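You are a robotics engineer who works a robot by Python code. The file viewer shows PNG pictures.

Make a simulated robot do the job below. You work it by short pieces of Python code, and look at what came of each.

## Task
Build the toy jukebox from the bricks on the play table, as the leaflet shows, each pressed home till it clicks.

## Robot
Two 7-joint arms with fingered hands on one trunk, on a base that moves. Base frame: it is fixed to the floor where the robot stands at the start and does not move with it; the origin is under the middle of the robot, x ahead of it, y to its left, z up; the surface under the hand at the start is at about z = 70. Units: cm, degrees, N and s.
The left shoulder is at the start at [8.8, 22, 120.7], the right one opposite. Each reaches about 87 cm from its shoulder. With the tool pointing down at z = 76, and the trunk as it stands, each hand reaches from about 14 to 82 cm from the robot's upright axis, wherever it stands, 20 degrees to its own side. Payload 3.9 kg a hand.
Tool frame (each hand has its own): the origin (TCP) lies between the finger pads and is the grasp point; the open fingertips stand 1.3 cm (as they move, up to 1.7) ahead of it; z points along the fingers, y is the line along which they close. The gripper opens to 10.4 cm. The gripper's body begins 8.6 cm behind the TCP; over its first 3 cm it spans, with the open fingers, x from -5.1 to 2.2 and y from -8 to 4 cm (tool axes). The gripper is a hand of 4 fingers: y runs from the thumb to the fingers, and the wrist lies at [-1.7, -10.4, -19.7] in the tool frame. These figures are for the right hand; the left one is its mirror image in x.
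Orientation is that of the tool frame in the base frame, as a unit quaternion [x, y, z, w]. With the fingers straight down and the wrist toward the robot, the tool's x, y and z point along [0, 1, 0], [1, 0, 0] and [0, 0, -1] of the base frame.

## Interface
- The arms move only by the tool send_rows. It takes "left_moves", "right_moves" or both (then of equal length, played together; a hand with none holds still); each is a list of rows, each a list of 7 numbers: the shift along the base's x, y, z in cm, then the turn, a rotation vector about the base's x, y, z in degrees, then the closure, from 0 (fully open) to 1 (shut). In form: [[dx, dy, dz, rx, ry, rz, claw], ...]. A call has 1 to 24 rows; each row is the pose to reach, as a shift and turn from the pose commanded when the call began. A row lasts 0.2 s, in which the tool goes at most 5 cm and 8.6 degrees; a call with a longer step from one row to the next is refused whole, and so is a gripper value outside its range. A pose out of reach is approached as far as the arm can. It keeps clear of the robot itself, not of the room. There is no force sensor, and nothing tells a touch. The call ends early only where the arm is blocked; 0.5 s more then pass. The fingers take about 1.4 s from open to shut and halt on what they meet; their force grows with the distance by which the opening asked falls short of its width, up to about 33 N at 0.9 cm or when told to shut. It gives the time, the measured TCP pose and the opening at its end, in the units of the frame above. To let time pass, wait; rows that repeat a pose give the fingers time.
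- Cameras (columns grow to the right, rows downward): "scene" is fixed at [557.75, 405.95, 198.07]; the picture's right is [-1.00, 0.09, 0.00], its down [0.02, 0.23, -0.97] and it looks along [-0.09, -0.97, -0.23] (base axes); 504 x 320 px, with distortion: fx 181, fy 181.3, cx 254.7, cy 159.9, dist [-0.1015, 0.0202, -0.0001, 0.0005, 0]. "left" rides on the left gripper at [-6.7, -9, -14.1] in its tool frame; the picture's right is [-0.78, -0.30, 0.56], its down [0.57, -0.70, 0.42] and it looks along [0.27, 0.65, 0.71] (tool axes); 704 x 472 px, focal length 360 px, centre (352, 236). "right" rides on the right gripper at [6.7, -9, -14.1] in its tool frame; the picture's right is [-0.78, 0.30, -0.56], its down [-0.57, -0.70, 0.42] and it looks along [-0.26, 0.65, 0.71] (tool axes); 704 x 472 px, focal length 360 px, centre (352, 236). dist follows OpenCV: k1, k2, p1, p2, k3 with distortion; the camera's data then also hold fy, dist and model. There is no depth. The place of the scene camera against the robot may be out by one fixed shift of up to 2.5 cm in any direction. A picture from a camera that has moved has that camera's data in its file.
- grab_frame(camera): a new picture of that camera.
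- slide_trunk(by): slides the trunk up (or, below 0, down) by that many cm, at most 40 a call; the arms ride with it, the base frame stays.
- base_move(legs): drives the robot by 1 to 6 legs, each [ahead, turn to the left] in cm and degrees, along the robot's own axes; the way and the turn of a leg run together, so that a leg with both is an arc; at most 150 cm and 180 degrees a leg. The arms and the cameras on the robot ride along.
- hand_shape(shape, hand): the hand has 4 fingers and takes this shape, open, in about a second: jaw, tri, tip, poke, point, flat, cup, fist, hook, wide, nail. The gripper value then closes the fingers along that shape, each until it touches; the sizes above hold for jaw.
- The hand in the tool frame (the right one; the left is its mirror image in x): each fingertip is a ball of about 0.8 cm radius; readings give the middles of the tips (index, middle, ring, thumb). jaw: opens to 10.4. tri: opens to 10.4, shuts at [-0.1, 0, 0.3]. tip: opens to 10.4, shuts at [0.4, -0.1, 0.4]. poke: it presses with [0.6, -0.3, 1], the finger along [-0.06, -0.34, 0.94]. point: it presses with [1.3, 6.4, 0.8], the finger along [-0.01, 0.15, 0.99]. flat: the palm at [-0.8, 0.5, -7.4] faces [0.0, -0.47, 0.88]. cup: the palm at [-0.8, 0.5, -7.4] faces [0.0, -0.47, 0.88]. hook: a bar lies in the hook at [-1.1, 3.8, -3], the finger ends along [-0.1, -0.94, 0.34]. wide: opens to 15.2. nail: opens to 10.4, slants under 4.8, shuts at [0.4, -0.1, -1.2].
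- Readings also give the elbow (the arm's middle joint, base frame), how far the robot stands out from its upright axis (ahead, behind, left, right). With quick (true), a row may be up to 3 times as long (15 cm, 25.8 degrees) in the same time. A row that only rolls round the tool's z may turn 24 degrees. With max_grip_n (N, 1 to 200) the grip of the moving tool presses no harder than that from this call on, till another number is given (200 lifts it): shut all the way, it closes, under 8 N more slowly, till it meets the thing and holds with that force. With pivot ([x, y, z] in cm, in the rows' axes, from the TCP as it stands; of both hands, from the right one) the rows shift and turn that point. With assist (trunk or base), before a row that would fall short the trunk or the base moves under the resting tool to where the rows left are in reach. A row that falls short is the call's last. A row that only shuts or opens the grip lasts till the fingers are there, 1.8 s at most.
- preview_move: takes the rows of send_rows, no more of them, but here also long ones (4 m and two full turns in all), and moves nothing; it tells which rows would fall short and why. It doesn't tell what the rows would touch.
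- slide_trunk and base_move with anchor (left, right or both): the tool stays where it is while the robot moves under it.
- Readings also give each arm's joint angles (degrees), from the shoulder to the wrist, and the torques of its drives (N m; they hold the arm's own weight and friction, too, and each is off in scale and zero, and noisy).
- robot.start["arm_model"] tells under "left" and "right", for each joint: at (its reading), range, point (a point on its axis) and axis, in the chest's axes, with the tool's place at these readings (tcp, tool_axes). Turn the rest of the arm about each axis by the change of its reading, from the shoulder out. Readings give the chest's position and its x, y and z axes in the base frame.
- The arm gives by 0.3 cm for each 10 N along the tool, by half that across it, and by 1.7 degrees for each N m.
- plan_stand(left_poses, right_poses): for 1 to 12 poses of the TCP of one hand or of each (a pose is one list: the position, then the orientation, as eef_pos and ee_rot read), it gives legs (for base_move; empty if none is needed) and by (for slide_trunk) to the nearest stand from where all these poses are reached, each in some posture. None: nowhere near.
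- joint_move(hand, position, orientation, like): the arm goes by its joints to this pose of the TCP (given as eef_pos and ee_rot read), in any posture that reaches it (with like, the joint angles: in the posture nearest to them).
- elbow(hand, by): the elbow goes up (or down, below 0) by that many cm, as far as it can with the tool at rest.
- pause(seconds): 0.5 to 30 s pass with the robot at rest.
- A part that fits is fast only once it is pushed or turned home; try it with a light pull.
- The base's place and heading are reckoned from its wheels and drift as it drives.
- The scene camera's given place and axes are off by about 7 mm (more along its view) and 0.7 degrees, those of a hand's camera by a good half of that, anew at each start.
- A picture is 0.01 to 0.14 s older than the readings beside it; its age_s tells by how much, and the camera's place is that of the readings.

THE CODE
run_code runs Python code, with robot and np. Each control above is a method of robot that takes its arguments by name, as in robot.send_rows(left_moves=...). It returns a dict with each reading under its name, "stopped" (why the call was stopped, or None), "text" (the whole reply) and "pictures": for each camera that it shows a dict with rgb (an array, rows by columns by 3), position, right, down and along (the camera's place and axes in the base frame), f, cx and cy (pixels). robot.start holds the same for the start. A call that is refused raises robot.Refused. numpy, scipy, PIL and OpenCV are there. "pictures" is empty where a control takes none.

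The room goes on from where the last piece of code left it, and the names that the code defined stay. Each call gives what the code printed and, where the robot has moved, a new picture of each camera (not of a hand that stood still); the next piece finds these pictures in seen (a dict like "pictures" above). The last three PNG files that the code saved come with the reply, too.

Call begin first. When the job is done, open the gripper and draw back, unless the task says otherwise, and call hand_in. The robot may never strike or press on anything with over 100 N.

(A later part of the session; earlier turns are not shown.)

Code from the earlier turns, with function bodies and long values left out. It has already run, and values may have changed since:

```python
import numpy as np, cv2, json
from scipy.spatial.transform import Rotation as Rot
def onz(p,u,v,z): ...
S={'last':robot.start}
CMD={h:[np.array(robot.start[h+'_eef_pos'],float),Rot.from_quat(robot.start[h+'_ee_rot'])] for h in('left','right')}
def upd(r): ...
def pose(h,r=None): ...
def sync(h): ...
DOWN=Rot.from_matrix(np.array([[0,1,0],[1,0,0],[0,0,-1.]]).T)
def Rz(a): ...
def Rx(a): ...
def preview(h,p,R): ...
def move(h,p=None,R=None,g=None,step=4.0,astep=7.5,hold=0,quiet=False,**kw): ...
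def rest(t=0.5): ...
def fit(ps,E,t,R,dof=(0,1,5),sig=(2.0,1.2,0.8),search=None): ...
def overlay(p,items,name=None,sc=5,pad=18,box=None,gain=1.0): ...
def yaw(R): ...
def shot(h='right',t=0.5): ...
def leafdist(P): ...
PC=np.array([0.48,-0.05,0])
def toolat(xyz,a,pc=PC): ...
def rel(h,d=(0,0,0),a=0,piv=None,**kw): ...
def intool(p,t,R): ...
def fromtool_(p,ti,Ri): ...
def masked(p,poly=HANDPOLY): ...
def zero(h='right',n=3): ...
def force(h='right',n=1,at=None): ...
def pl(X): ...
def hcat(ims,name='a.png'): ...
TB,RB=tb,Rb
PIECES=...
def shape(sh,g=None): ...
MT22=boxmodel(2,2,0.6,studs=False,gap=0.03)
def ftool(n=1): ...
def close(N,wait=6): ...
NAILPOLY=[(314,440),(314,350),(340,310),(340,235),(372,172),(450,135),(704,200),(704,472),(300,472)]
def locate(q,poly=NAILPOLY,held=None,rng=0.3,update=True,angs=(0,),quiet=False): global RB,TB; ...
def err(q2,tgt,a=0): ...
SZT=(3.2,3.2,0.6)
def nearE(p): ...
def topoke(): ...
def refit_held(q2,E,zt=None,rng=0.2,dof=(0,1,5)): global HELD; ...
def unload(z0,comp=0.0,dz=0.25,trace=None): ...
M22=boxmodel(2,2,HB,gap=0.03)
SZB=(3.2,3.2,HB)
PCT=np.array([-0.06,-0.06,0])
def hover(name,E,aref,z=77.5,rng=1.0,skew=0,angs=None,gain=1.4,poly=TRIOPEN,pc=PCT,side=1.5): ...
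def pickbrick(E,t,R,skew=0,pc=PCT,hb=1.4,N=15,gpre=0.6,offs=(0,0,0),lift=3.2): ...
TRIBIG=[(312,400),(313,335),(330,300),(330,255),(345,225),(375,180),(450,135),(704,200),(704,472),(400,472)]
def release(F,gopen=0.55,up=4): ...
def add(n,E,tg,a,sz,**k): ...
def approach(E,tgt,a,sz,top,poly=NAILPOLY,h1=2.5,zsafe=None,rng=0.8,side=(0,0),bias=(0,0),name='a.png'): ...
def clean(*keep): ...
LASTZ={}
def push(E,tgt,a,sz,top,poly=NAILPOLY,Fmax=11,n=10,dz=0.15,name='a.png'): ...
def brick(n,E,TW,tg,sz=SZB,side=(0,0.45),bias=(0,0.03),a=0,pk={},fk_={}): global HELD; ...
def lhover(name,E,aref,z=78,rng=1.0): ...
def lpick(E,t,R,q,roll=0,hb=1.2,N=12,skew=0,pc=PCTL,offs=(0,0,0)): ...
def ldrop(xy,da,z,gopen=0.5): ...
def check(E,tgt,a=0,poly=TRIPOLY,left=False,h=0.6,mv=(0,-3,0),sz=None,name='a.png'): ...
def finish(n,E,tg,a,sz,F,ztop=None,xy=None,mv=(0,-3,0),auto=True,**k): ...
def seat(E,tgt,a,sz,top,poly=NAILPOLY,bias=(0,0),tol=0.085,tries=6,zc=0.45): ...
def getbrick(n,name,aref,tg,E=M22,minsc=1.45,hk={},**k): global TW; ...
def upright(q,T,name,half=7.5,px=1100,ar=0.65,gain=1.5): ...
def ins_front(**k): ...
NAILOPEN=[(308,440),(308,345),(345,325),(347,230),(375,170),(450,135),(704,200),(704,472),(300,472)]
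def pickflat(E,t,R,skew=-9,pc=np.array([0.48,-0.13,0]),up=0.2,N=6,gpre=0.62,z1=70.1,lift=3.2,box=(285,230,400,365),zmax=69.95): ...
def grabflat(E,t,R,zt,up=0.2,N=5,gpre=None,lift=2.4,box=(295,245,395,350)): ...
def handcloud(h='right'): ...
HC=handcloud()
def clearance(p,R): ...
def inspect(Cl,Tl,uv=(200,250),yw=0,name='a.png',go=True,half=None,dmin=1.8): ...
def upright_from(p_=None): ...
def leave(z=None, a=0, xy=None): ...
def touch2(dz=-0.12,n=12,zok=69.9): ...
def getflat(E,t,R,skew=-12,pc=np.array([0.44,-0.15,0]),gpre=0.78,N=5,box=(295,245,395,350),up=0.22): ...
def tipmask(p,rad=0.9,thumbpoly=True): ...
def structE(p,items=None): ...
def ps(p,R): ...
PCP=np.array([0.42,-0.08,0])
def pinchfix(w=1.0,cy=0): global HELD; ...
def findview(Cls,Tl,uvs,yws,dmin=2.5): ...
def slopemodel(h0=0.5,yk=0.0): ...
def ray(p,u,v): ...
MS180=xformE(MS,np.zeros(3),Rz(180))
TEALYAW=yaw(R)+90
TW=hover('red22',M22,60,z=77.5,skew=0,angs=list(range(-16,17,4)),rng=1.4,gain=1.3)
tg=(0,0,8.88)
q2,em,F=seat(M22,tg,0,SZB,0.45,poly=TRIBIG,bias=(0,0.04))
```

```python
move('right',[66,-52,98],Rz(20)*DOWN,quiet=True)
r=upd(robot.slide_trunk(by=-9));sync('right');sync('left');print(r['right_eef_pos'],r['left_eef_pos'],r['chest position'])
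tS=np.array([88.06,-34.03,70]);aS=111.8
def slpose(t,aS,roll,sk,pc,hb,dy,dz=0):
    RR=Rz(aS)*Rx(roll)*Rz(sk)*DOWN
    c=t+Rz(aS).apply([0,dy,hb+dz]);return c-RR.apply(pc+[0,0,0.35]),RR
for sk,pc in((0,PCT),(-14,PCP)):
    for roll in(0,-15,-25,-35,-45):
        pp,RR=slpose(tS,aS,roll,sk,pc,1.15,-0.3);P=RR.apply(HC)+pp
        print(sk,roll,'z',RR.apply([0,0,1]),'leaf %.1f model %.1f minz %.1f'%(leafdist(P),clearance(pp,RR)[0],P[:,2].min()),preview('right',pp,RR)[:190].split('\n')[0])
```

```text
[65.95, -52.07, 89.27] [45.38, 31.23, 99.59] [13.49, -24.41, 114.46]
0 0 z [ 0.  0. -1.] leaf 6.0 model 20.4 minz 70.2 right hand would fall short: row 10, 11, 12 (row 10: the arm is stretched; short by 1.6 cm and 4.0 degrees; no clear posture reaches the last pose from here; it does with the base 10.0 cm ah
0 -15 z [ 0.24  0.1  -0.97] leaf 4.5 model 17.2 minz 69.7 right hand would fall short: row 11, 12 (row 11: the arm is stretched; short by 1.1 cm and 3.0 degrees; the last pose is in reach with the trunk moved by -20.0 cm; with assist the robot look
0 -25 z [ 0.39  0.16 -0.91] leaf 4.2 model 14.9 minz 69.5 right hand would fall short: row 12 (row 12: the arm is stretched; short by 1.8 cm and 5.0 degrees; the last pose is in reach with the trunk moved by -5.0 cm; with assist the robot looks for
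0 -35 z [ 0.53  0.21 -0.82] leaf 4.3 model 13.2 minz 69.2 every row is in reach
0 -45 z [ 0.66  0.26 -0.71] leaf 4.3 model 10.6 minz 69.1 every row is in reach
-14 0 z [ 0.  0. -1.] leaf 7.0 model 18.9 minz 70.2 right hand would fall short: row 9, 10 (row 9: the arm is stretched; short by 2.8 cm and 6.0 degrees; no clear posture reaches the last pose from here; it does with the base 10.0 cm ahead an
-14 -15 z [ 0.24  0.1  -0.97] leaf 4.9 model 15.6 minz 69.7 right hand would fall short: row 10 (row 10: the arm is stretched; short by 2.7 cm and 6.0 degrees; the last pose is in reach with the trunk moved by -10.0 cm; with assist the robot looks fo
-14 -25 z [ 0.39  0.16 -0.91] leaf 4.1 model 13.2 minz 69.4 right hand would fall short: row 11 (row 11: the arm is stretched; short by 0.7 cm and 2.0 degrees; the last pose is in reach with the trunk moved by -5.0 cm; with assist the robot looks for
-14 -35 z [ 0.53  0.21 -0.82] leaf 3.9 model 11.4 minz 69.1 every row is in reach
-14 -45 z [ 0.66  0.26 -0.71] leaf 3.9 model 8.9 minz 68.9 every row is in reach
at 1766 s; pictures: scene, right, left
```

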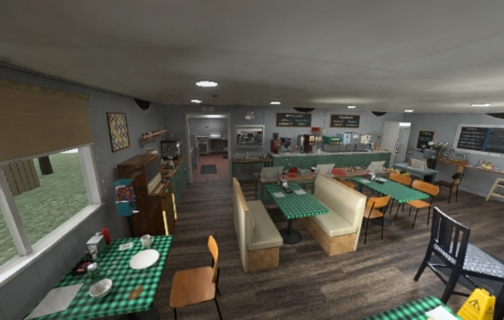

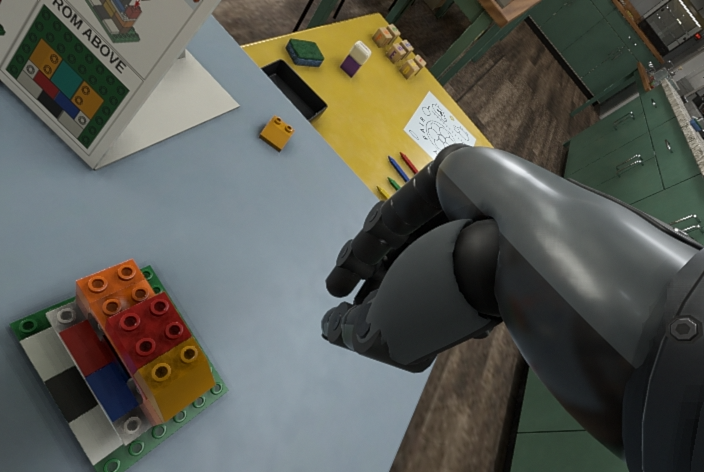

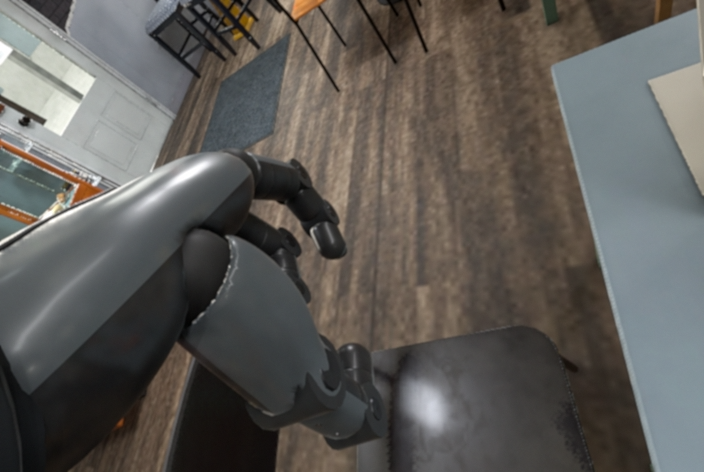

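```python
q=shot(t=0);print('prop foot',onz(q,183,55,70.2),'base corner',onz(q,238,106,70.1),'front corner',onz(q,95,168,70),'slope',onz(q,277,133,71))
shape('tip',0.55)
ROLL=-37
def pathcheck(p1,R1,n=12):
    p0,R0=CMD['right'];rv=(R1*R0.inv()).as_rotvec();o=[]
    for f in np.linspace(0,1,n):
        p=p0+(p1-p0)*f;R=Rot.from_rotvec(rv*f)*R0;P=R.apply(HC)+p;o.append((leafdist(P),clearance(p,R)[0],P[:,2].min()))
    return np.array(o).min(0)
pp,RR=slpose(tS,aS,ROLL,-14,PCP,1.15,-0.4)
p1=pp+[-3,-6,11];p2=pp+[0,-1,4]
print(pathcheck(p1,RR),preview('right',p1,RR)[:150])
pc_=pathcheck(p1,RR)
if pc_[0]>3.5 and pc_[1]>3:
    r=move('right',p1,RR,step=3)
    print(pathcheck(p2,RR),preview('right',p2,RR)[:150],S['last']['right_elbow'])
    if not r.get('fail') and pathcheck(p2,RR)[0]>3: move('right',p2,RR,step=2)
q=masked(shot(),NAILOPEN);t,R,s=fit(q,MS180,tS,Rz(aS),search=(0.8,0.14,[-4,0,4]),sig=(1.5,1.0,0.8));print(t,yaw(R),s,S['last']['right_elbow'],S['last']['right_joint angles']);overlay(q,[(MS180,t,R)],'a.png',sc=5)
```

```text
prop foot [ 84.77 -20.18  70.2 ] base corner [ 86.64 -28.49  70.1 ] front corner [ 68.01 -30.47  70.  ] slope [ 88.13 -34.06  71.  ]
tip [[0.98, 2.94, 0.38], [-1.06, -0.38, -4.49], [-2.95, -0.71, -5.24], [-0.02, -3.17, 0.29]] 4.73
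[ 7.31  6.42 80.07] every row is in reach
right fingertips at the last pose, as now bent (base frame): [[84.5, -36.9, 82.2], [84.1, -41.1, 86.9], [85.3, -41.5, 88.6], [86
right at [ 85.62 -39.93  82.66] err [ 0.06 -0.07 -0.03] rot err [ 0.04 -0.12  0.06] open 4.73 t 1771.7
[ 3.89 11.32 73.07] every row is in reach
right fingertips at the last pose, as now bent (base frame): [[87.6, -31.9, 75.3], [87.1, -36.1, 79.9], [88.3, -36.5, 81.6], [89 [43.94, -62.5, 101.71]
right at [ 88.56 -34.73  75.65] err [-0.    0.13 -0.04] rot err [-0.11 -0.03  0.14] open 4.73 t 1773.1
[ 88.13 -34.11  70.  ] 111.44874111595081 1.7673149971467088 [47.53, -55.07, 100.21] [45.7, 34.8, -34.1, 54.4, 101.6, -51.3, -110.3]
at 1774 s; pictures: scene, right, a.png
```

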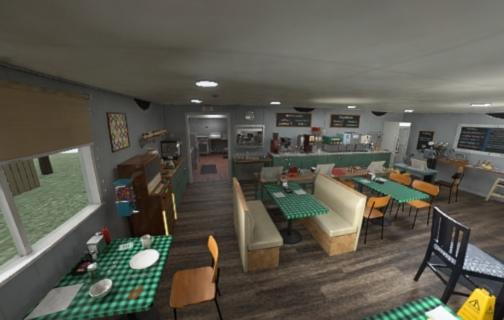

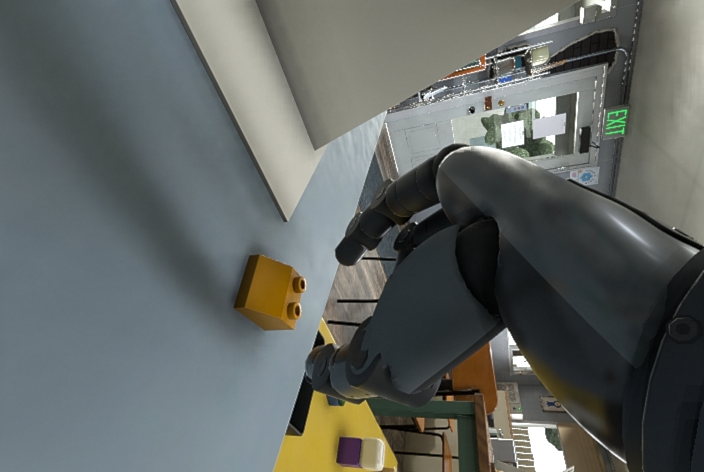

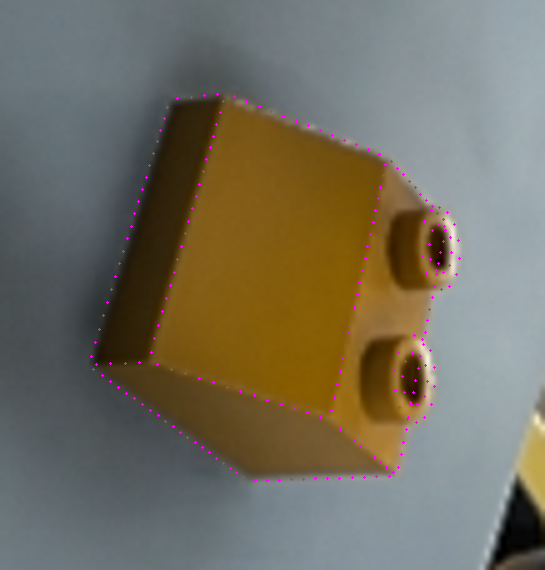

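```python
off=q['ftool'][0]-CMD['right'][0]
pp,RR=slpose(t,yaw(R),ROLL,-14,PCP,1.2,-0.35)
print(preview('right',pp-off,RR)[:120])
move('right',pp-off+[0,0,2.6],RR,quiet=True,step=1.3);move('right',pp-off+[0,0,0.5],RR,quiet=True,step=1.0)
q=shot();tipmask(q);t,R,s=fit(q,MS180,t,R,search=(0.3,0.1,[0]),sig=(1.2,0.8));print(t,yaw(R),s)
pp,RR=slpose(t,yaw(R),ROLL,-14,PCP,1.2,-0.35);move('right',CMD['right'][0]+pp-q['ftool'][0],RR,quiet=True,hold=1)
move('right',g=0.61,quiet=True,hold=2)
q0=shot(t=0);print([R.inv().apply(q0['ftool'][0]+q0['ftool'][1].apply(q0['tips'][i])-t) for i in(0,3)])
close(12);ZG=pose('right')[0][2]
q1=shot(t=0);tipmask(q1);t1,R1,s=fit(q1,MS180,t,R,search=(0.3,0.1,[-3,0,3]),sig=(1.2,0.8));print(t1,yaw(R1),s)
rel('right',[0,0,2.5],step=0.9,quiet=True)
q2=shot();tipmask(q2);t2,R2,s=fit(q2,MS180,*fromtool_(q2,*intool(q1,t1,R1)),dof=(0,1,3,4,5),sig=(1.2,0.8));print(t2,R2.as_rotvec(degrees=True),s,S['last']['right_opening'])
HELD=intool(q2,t2,R2)
hcat([overlay(q1,[(MS180,t1,R1)],sc=4,gain=1.4),overlay(q2,[(MS180,t2,R2)],sc=4,gain=1.4)],'a.png')
```

```text
every row is in reach
right fingertips at the last pose, as now bent (base frame): [[87.6, -31.0, 71.3], [87.1, -35.3, 7
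[ 88.16 -34.17  70.  ] 111.59469528661114 1.7761293846547799
[array([ 2.88, -0.55,  1.29]), array([-2.93, -0.11,  1.1 ])]
closed 2.57 [0.79, 1.83, 0.41] [-0.17, -2.3, 0.33]
[ 88.38 -34.18  70.  ] 113.34858748392277 1.6725872532810204
[ 88.51 -34.24  72.48] [ -1.3   -0.42 113.31] 2.054025410283967 2.57
at 1782 s; pictures: scene, right, a.png
```

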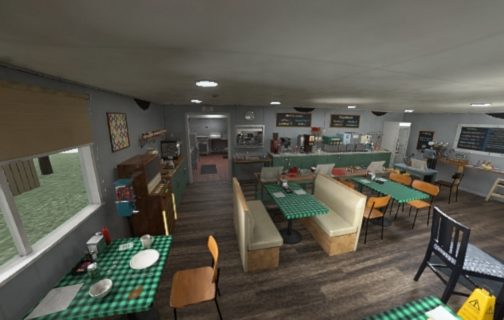

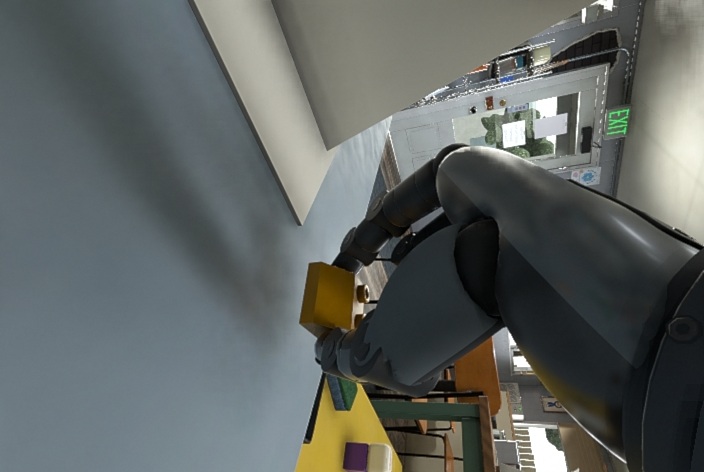

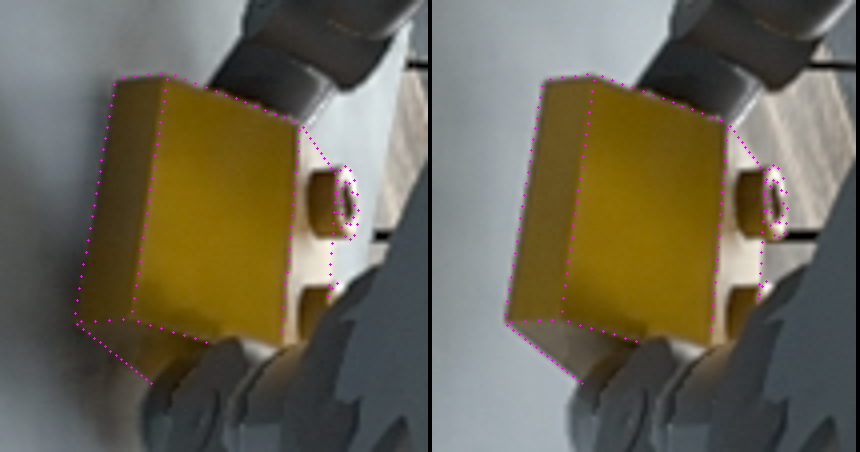

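```python
rel('right',[-2,-7,3],quiet=True,step=2)
def heldpose(xy,a,z=70):
    Rt=Rz(a)*HELD[1].inv();return np.array([xy[0],xy[1],z])-Rt.apply(HELD[0]),Rt
pd,Rd=heldpose((74,-56),100)
pu,Ru=toolat([74,-56,71.4],100,PCT)
print(pathcheck(pd+[0,0,4],Rd),clearance(pd,Rd),preview('right',pd,Rd)[:100],preview('right',pu,Ru)[:200])
if pathcheck(pd+[0,0,4],Rd)[1]>3 and clearance(pd,Rd)[0]>3:
    move('right',pd+[0,0,4],Rd,step=3,quiet=True);rest(0.5);off=ftool()[0]-CMD['right'][0]
    move('right',pd-off+[0,0,0.5],Rd,step=1.2,quiet=True);rel('right',[0,0,-0.12],quiet=True,hold=1);zero('right',2)
    for k in range(9):
        rel('right',[0,0,-0.13],quiet=True,hold=1);F=force();print('%.2f:%.1f'%(pose('right')[0][2]-pd[2],F[2]),end=' ')
        if F[2]>2.4: break
    move('right',g=0.55,hold=3,quiet=True);rel('right',[0,0,5],step=1.5,quiet=True)
    q=masked(shot(),NAILOPEN);t,R,s=fit(q,MS180,[74,-56,70],Rz(100),search=(0.6,0.14,[-4,0,4]),sig=(1.5,1.0,0.8));print(t,yaw(R),s);overlay(q,[(MS180,t,R)],'a.png',sc=5)
```

```text
[ 9.19  4.88 73.14] (np.float64(3.241123361046356), np.float64(69.13988933482742)) every row is in reach
right fingertips at the last pose, as now bent (base frame): [[74.0, -54.0, 71 every row is in reach
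right fingertips at the last pose, as now bent (base frame): [[72.9, -54.3, 71.0], [75.2, -55.9, 77.2], [77.1, -55.8, 77.9], [74.4, -58.2, 71.1]]
0.17:-0.2 0.19:0.7 0.03:0.6 0.00:0.5 0.00:0.8 -0.05:3.4 [ 73.47 -56.16  70.  ] 98.24120377510704 1.6521472232947962
at 1795 s; pictures: scene, right, a.png
```

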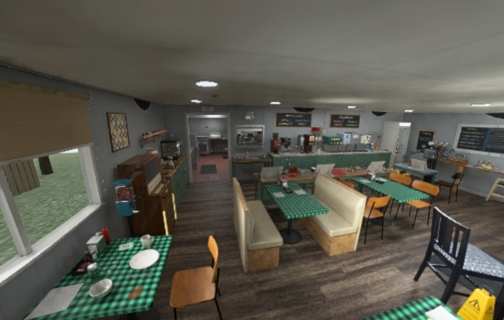

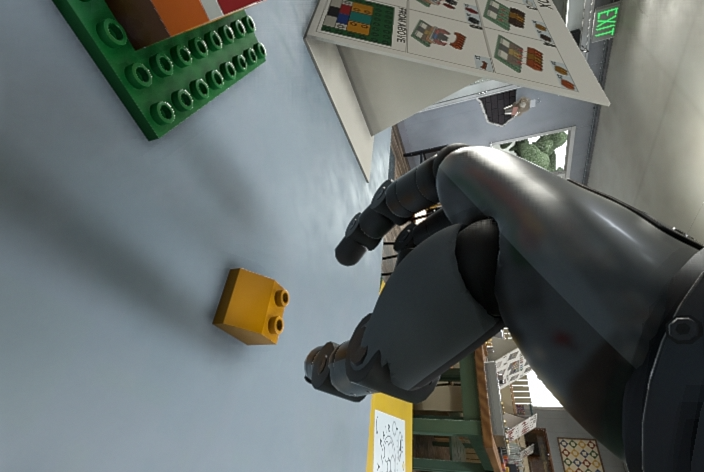

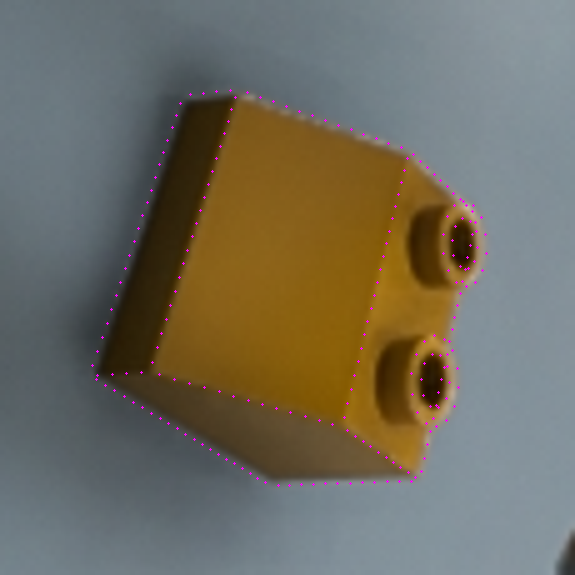

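```python
PIECES['slB']=t[:2].copy();aB=yaw(R)
pu,Ru=toolat([t[0],t[1],84],aB,PCT);print(pathcheck(pu,Ru),preview('right',pu,Ru)[:100])
rel('right',[0,0,3],quiet=True);move('right',pu,Ru,quiet=True)
shape('tri',0.5)
ZSAFE=83
TW=hover('slB',MS180,aB,z=77.5,skew=0,angs=[-4,0,4],rng=0.8,gain=1.3)
ZSAFE=87
HELD=pickbrick(MS180,*TW,hb=1.05,N=15,offs=(0,-0.2,0))
pinchfix(0.5)
```

```text
[21.22  5.15 73.8 ] every row is in reach
right fingertips at the last pose, as now bent (base frame): [[72.1, -53.3, 83
tri [[1.04, 3.31, 0.42], [-1.17, 3.35, 0.31], [-2.97, -0.73, -5.4], [0.02, -3.47, 0.29]] 5.12
slB [ 73.64 -55.99  70.  ] 97.8 1.59 [41.8, 56.5, -36.3, 60.9, 105.3, -85.1, -91.1]
in tool pos [ 0.02 -0.09  1.94] rot(hand axes fwd,left,up) [-0.1  -0.07 -0.7 ] 1.31
before pos [ 0.24 -0.08  1.39] rot(hand axes fwd,left,up) [-0.16 -0.06  0.17] 1.25
closed 2.69 [0.83, 2.01, 0.42] [-0.05, -2.18, 0.23]
gripped pos [ 0.22 -0.13  1.39] rot(hand axes fwd,left,up) [-0.15 -0.05 -0.58] 1.24
lifted pos [ 0.21 -0.12  1.39] rot(hand axes fwd,left,up) [-0.15 -0.05 -0.59] 1.42 2.69
6dof   pos [ 0.14 -0.03  1.53] rot(hand axes fwd,left,up) [-1.18 -0.24 -0.62] 1.44
pinch [-0.08 -0.05  0.33] dz 0.06 pos [ 0.19 -0.09  1.45] rot(hand axes fwd,left,up) [-0.15 -0.05 -0.59]
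at 1811 s; pictures: scene, right, a.png, b.png
```

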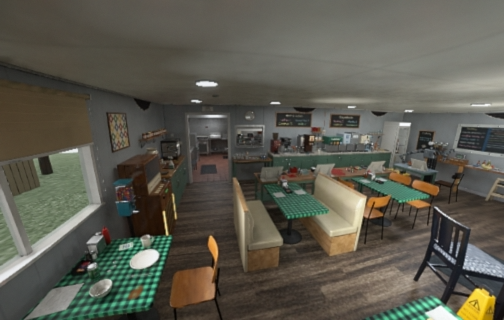

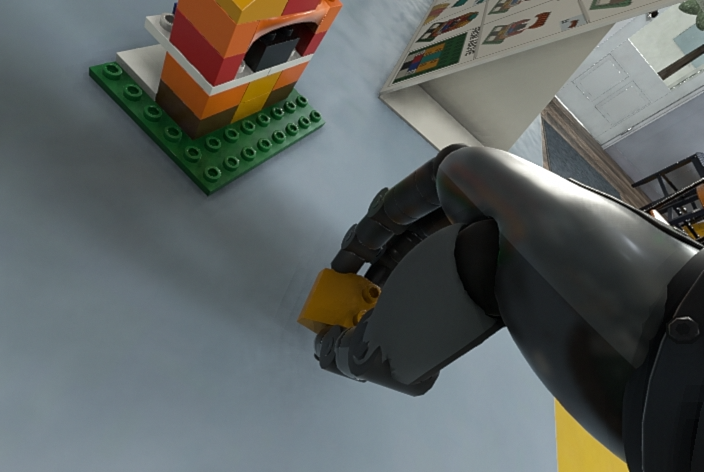

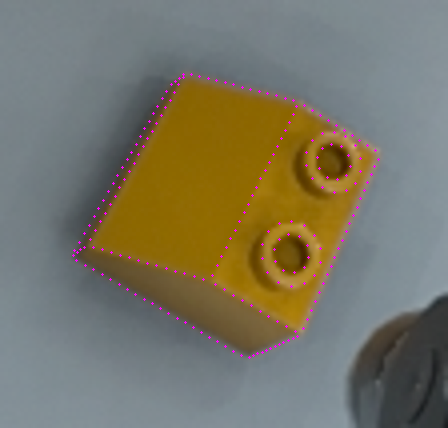

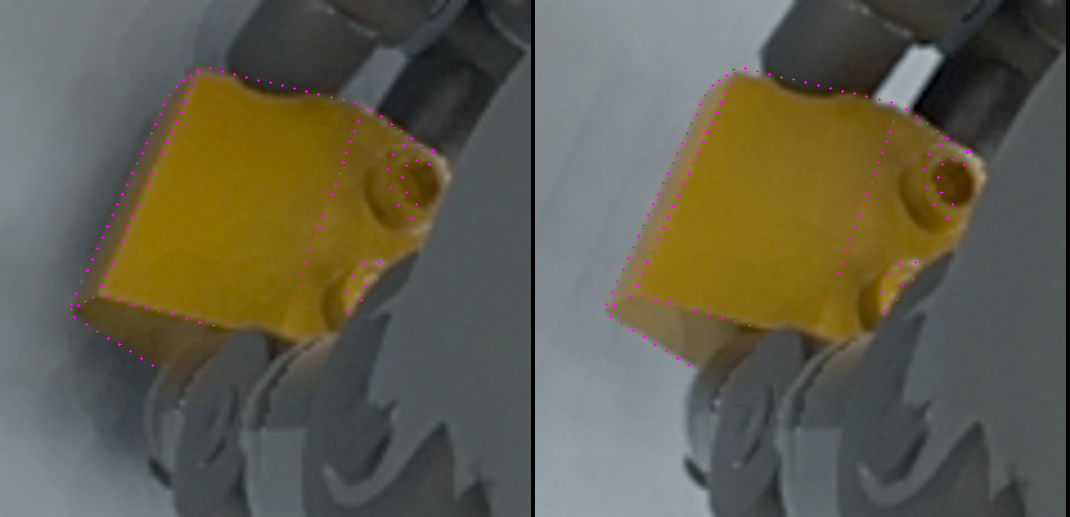

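```python
rel('right',[0,0,8],quiet=True,step=2.5)
move('right',[70,-54,84],Rz(60)*DOWN,quiet=True,step=3)
r=upd(robot.slide_trunk(by=9));sync('right');sync('left');print(r['right_eef_pos'],r['chest position'],r['right_opening'])
tg=(0,3.2,8.88);FOCUS=None
q2=approach(MS180,tg,0,SZB,0.45,poly=TRIBIG,side=(0,0.45),bias=(0,0.04))
```

```text
[70.17, -54.0, 93.06] [13.51, -24.43, 123.05] 2.69
  plate d [ 0.13 -0.07  0.02] -0.32 score 1.7 held pos [ 0.18 -0.14  1.45] rot(hand axes fwd,left,up) [-0.16 -0.05 -0.19] 1.68
err [-0.11  0.69  2.93] [-0.1   0.09  0.61] [5.7, 65.3, -49.3, 127.9, 5.2, -67.4, 82.8]
err [-0.1   0.3   1.05] [ 0.35  0.13 -0.11] 1.72
err [-0.01  0.08  0.91] [-0.12  0.23 -0.01] 1.7
at 1822 s; pictures: scene, right, left, a.png
```

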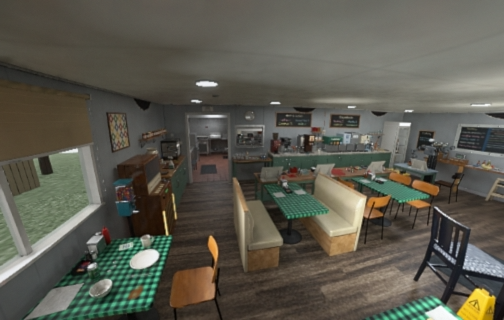

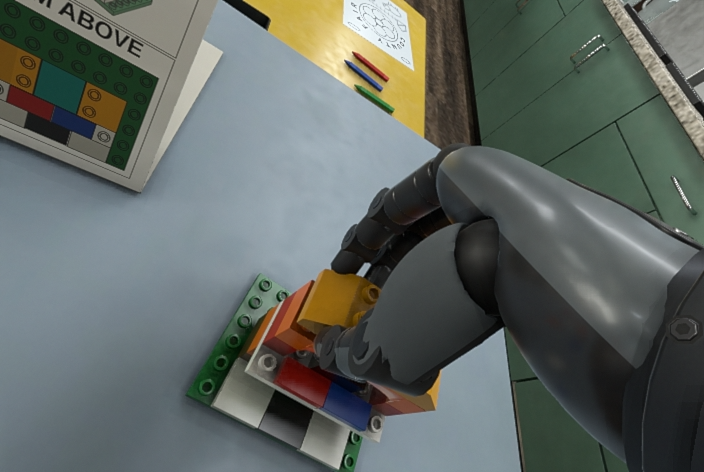

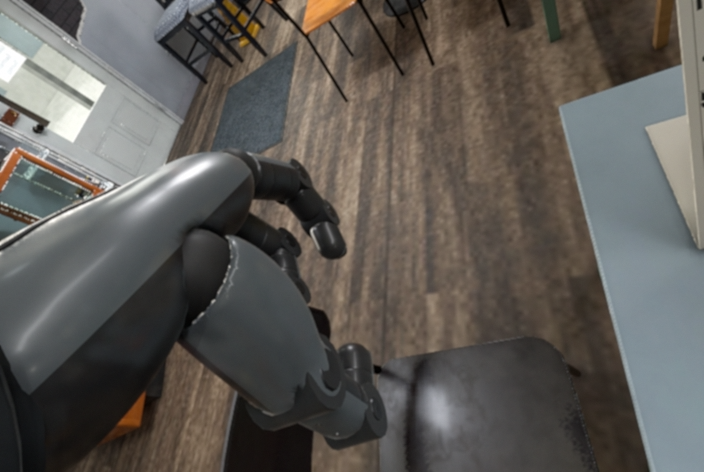

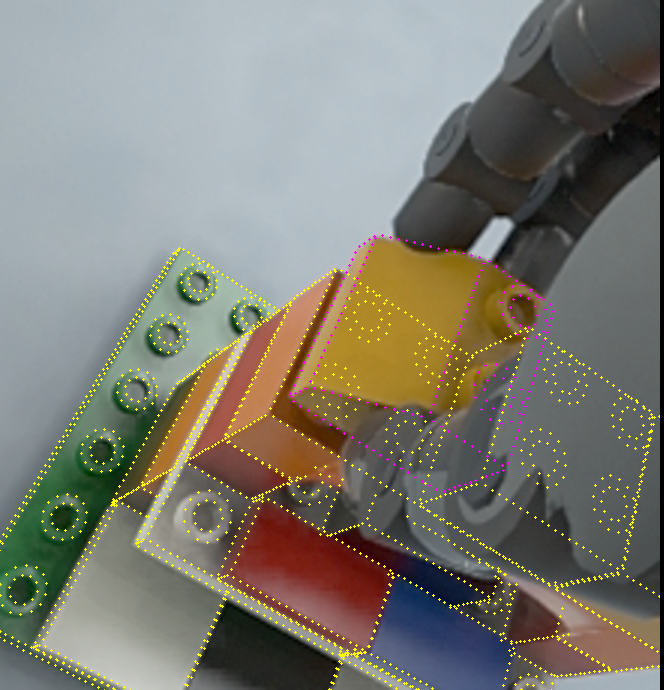

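```python
q2,em,F=seat(MS180,tg,0,SZB,0.45,poly=TRIBIG,bias=(0,0.04))
if np.abs(em).max()<0.11:
    q2,F=push(MS180,tg,0,SZB,0.45,poly=TRIBIG,Fmax=19,dz=0.15,n=13)
    qq=q2.copy();tipmask(qq);e,ea,t,R=err(q2,tg,0);t3,R3,s=fit(qq,MS180,t,R,dof=range(6),sig=(1.0,0.8));print(pl(t3)-tg,(RB.inv()*R3).as_rotvec(degrees=True),s,q2['tips'])
```

```text
touch: pred [0.   0.01 0.33] seen [0.02 0.  ] yaw -0.3 F 3.0 sc 1.70/1.72
8N (-0.01,+0.03,0.28) z0.29 | 9N (+0.01,+0.04,0.23) z0.29 | 12N (+0.04,+0.03,0.17) z0.28 | 10N (+0.05,+0.01,-0.06) z0.09 | 13N (+0.05,+0.01,-0.16) z-0.02 | 12N (+0.05,+0.01,-0.16) z-0.02 | 17N (+0.05,+0.02,-0.17) z-0.01 | 18N (+0.09,+0.01,-0.25) z-0.03 | 21N (+0.08,+0.02,-0.27) z-0.05 | op 2.8
[ 0.13 -0.06 -0.2 ] [-0.67 -0.47  0.11] 1.4379672764538254 [[0.91, 1.99, 0.36], [-1.12, 1.99, 0.33], [-3.04, -0.51, -6.45], [-0.06, -2.25, 0.23]]
at 1831 s; pictures: scene, right, a.png
```

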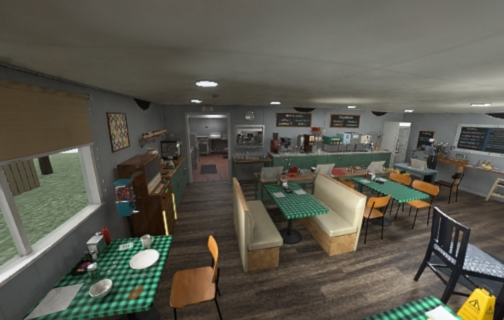

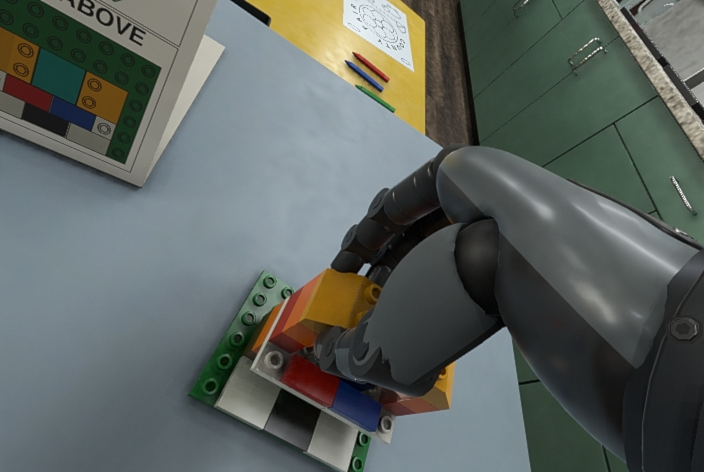

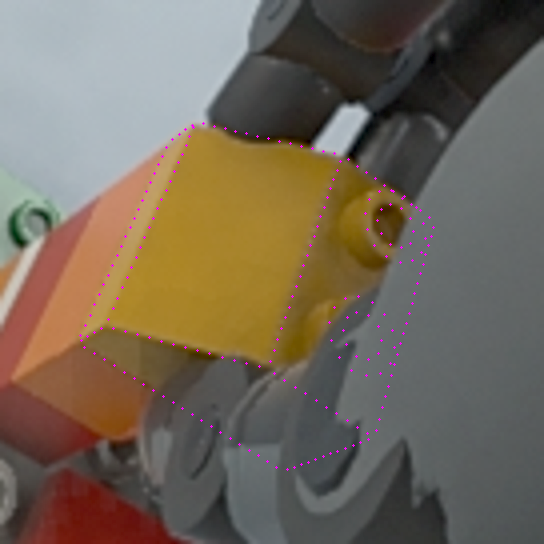

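```python
release(F,gopen=0.55,up=4)
move('right',g=0.96,quiet=True,hold=2,max_grip_n=200)
add('slL',MS180,tg,0,SZB,boxes=[((0,-0.8,0),(3.2,1.6,1.92)),((0,0.8,0),(3.2,1.6,0.72)),((0,0.3,0),(3.2,0.8,1.4))])
q=inspect((-22,-0.5,13),(-1.6,0,8.8),(125,320),15,half=5.6)
```

```text
[ 54.33 -52.67  86.01] z [ 0.88 -0.2  -0.42] minz 79.4 model 4.3 leaf 27.8 every row is in reach
at 1842 s; pictures: scene, right, a.png
```

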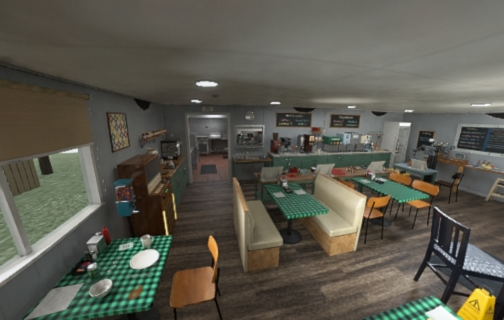

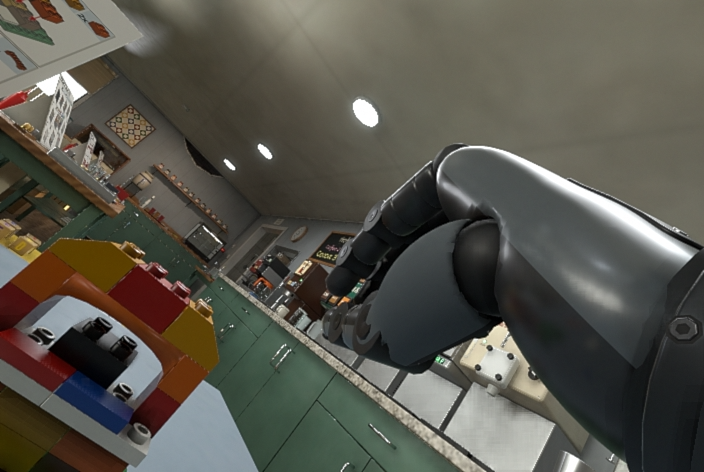

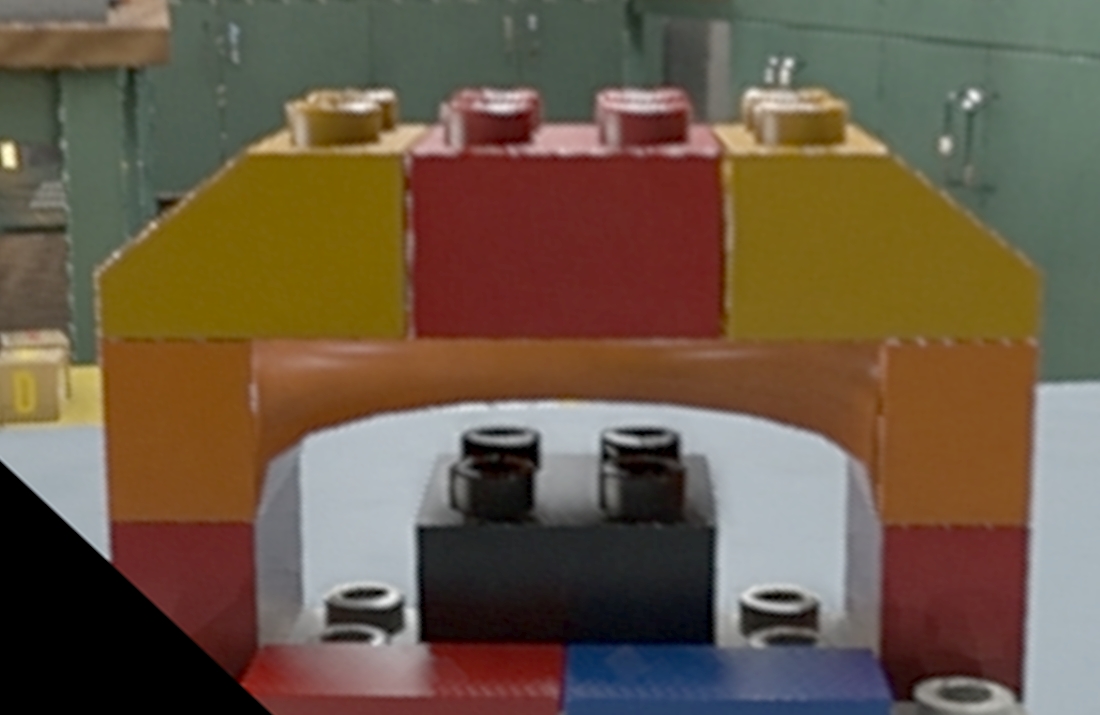

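```python
leave(xy=(55,-40))
shape('nail',0.56)
pp,RR=toolat([*PIECES['teal'],69.7],TEALYAW-10,PC);print(TEALYAW,preview('right',pp,RR)[:250])
move('right',[51,-20,87],Rz(25)*DOWN,quiet=True)
TW=hover('teal',MT22,TEALYAW-10,z=77,skew=-10,poly=NAILOPEN,pc=PC,angs=[-8,-4,0,4,8],rng=1.0,side=1.0)
```

```text
nail [[1.03, 2.91, -1.24], [-1.19, -0.28, -4.57], [-2.98, -0.63, -5.41], [0.01, -3.14, -1.25]] 4.5
44.44489058947594 every row is in reach
right fingertips at the last pose, as now bent (base frame): [[48.3, -1.5, 70.9], [46.8, -5.0, 74.2], [47.6, -6.8, 75.1], [43.8, -5.6, 71.0]]
teal [45.99 -3.7  70.  ] 43.8 1.73 [26.0, 12.8, -84.1, 98.5, -8.1, -71.1, 69.1]
at 1853 s; pictures: scene, right, a.png
```

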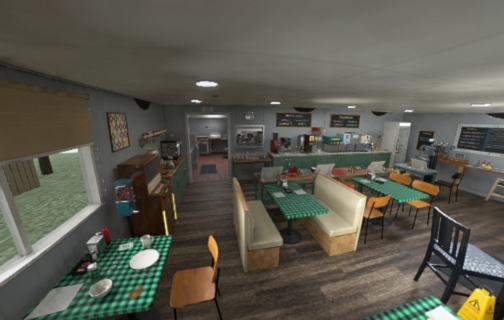

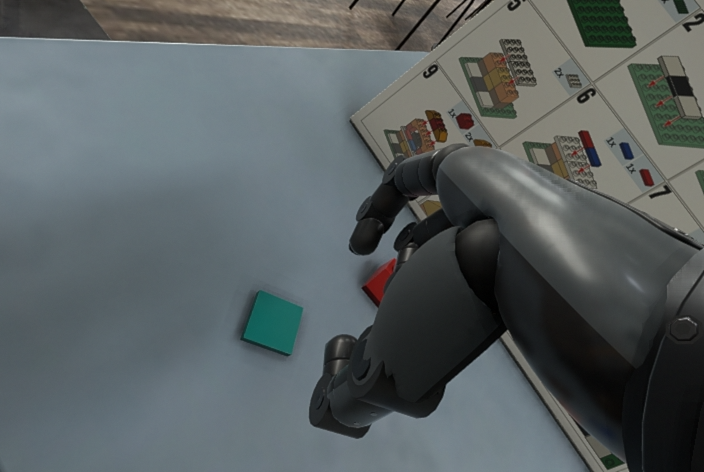

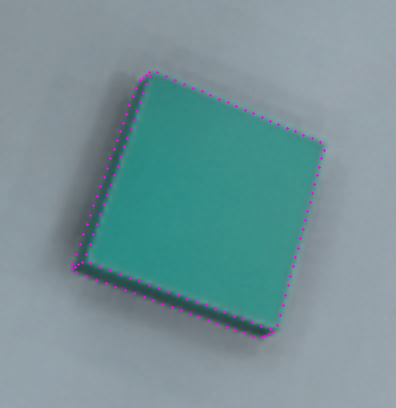

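```python
HELD=getflat(MT22,*TW,skew=-10,pc=np.array([0.48,-0.13,0]),gpre=0.63,N=6,box=(285,230,400,365))
if HELD is not None:
    rel('right',[0,0,3],step=1.0,quiet=True)
    tg=(0,0,10.8);FOCUS=None
    print(S['last']['right_fingertips'])
    q2=approach(MT22,tg,0,SZT,0,poly=NAILPOLY)
```

```text
in tool pos [ 0.5  -0.36  1.01] rot(hand axes fwd,left,up) [-0.11  0.    9.91] 1.48
70.02:-0.2 69.92:-0.1 69.90:0.1 69.87:-0.4 69.64:-0.6 69.59:0.5 69.65:0.4 69.64:3.8 
touch z 69.63353956405507
before pos [ 0.44 -0.12 -0.18] rot(hand axes fwd,left,up) [-0.14 -0.   10.05] 1.32 [46.28 -3.84 69.82]
closed 2.45 [0.91, 1.95, -1.1] [0.0, -2.3, -1.33]
gripped pos [ 0.37 -0.21  0.01] rot(hand axes fwd,left,up) [-0.13 -0.02 10.78] 1.27
lifted pos [ 0.34 -0.23  0.01] rot(hand axes fwd,left,up) [-0.13 -0.02 10.47] 1.55 z 72.34 cmd 72.25 op 2.41 idx [0.91, 1.95, -1.1] th [-0.05, -2.31, -1.19] tq [7.32, -6.67, 4.07, 6.86, -1.3, 0.28, -0.02]
6dof   pos [ 0.31 -0.18  0.08] rot(hand axes fwd,left,up) [ 0.18 -0.79 10.69] 1.56
[[0.88, 1.79, -1.17], [-1.08, -0.25, -5.83], [-3.0, -0.48, -6.38], [-0.05, -2.31, -1.19]]
  plate d [-0.11 -0.13  0.01] 0.19 score 1.63 held pos [ 0.37 -0.24  0.01] rot(hand axes fwd,left,up) [-0.13 -0.02  9.82] 2.0
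err [0.06 0.18 3.07] [ 0.23  0.15 -0.67] [-5.3, 59.2, -36.6, 128.5, 3.1, -73.6, 81.7]
err [ 0.07 -0.07  1.01] [ 0.06  0.17 -0.33] 1.65
err [-0.    0.01  0.82] [ 0.03 -0.17  0.08] 1.63
at 1877 s; pictures: scene, right, a.png
```

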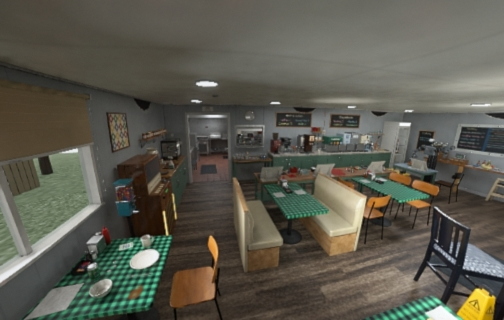

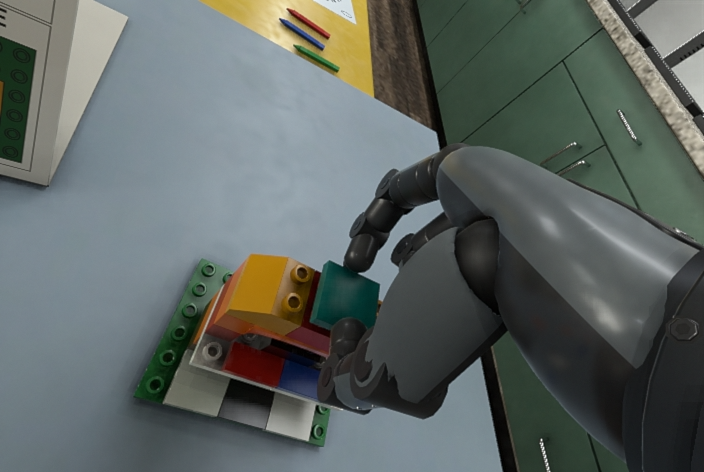

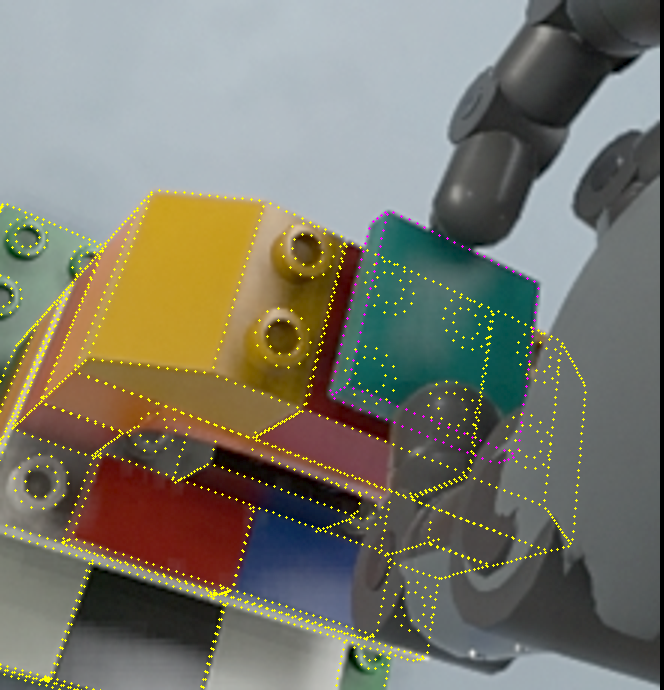

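```python
q2,em,F=seat(MT22,tg,0,SZT,0,poly=NAILPOLY)
if np.abs(em).max()<0.11:
    q2,F=push(MT22,tg,0,SZT,0,poly=NAILPOLY,Fmax=11,dz=0.13)
    qq=q2.copy();tipmask(qq);e,ea,t,R=err(q2,tg,0);t3,R3,s=fit(qq,MT22,t,R,dof=range(6),sig=(1.0,0.8));print(pl(t3)-tg,(RB.inv()*R3).as_rotvec(degrees=True),s,q2['tips'])
```

```text
touch: pred [-0.06  0.08  0.44] seen [-0.04  0.07] yaw -0.3 F 3.5 sc 1.60/1.82
held pos [ 0.38 -0.25  0.01] rot(hand axes fwd,left,up) [-0.13 -0.02  9.89] 1.96
touch: pred [-0.04 -0.14  0.55] seen [-0.03 -0.15] yaw -0.2 F 2.9 sc 1.61/1.88
held pos [ 0.37 -0.24  0.01] rot(hand axes fwd,left,up) [-0.13 -0.02  9.29] 1.88
touch: pred [ 0.01 -0.04  0.49] seen [ 0.02 -0.07] yaw 0.3 F 3.2 sc 1.61/1.85
6N (-0.00,-0.04,0.50) z0.55 | 7N (+0.00,-0.02,0.47) z0.57 | 10N (+0.00,-0.01,0.44) z0.56 | 12N (-0.01,-0.00,0.45) z0.55 | op 2.51
[ 0.07 -0.04  0.39] [ 2.88 -1.69  1.54] 1.953864794129508 [[0.84, 1.9, -1.21], [-1.08, -0.25, -5.83], [-3.07, -0.49, -6.4], [0.0, -2.3, -1.34]]
at 1888 s; pictures: scene, right, a.png
```

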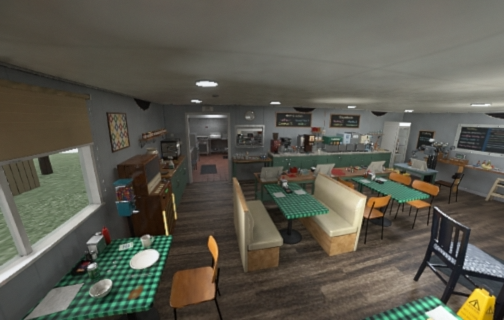

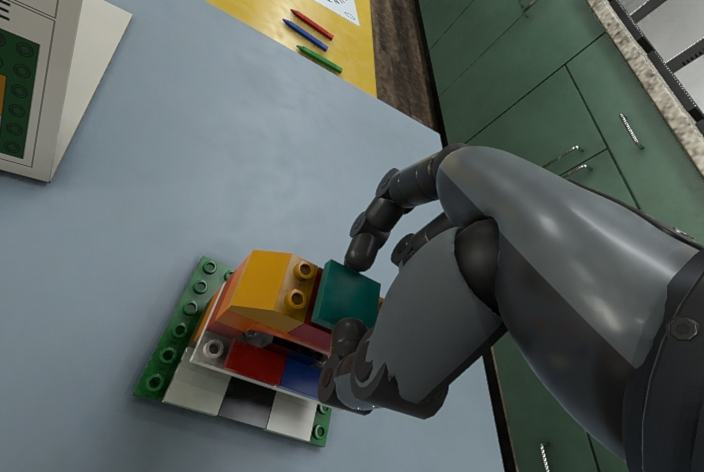

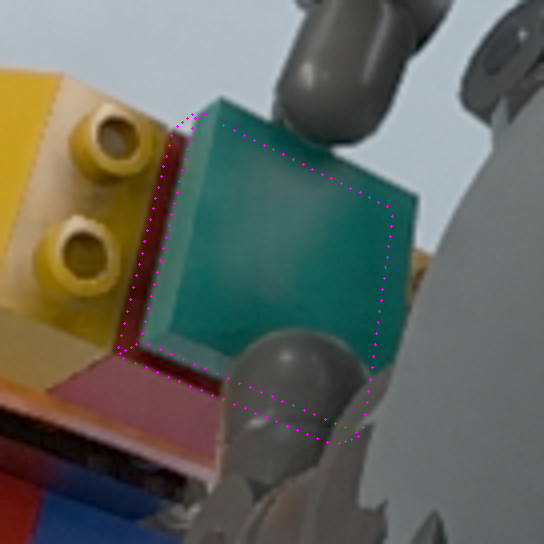

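```python
unload(CMD['right'][0][2]+0.6);rel('right',[0,0,0.4],quiet=True,hold=1)
q=shot()
for rad in(30,9,6.5,5.2):
    FOCUS=(np.array(tg),rad);q2=locate(q,NAILPOLY,(*HELD[:2],SZT,0),update=False);print(len(q2['E']),err(q2,tg,0)[:2])
FOCUS=(np.array(tg),6.5)
q2=locate(q,NAILPOLY,(*HELD[:2],SZT,0));t,R=refit_held(q2,MT22);e,ea,t,R=err(q2,tg,0);print(e,ea)
qq=q2.copy();qq['mask']=None;overlay(qq,[(MT22,t,R),(q2['E'],TB,RB)],'a.png',sc=6,box=(225,235,395,365),gain=1.5)
```

```text
plate d [-0.22 -0.1   0.08] -0.15 score 1.59 2479 (array([-0.05,  0.14,  0.72]), array([-0.34,  0.16, -0.08]))
  plate d [-0.24 -0.1   0.1 ] -0.4 score 1.56 1571 (array([-0.04,  0.13,  0.71]), array([-0.34,  0.16,  0.17]))
  plate d [-0.22 -0.11  0.06] -0.55 score 1.4 1104 (array([-0.05,  0.14,  0.75]), array([-0.34,  0.16,  0.32]))
  plate d [-0.19 -0.14 -0.02] -0.72 score 1.49 748 (array([-0.09,  0.17,  0.83]), array([-0.34,  0.16,  0.49]))
  plate d [-0.22 -0.11  0.06] -0.55 score 1.4 held pos [ 0.37 -0.22  0.01] rot(hand axes fwd,left,up) [-0.13 -0.02  9.94] 1.9
[-0.04  0.14  0.75] [-0.35  0.16  0.98]
at 1889 s; pictures: scene, right, a.png
```

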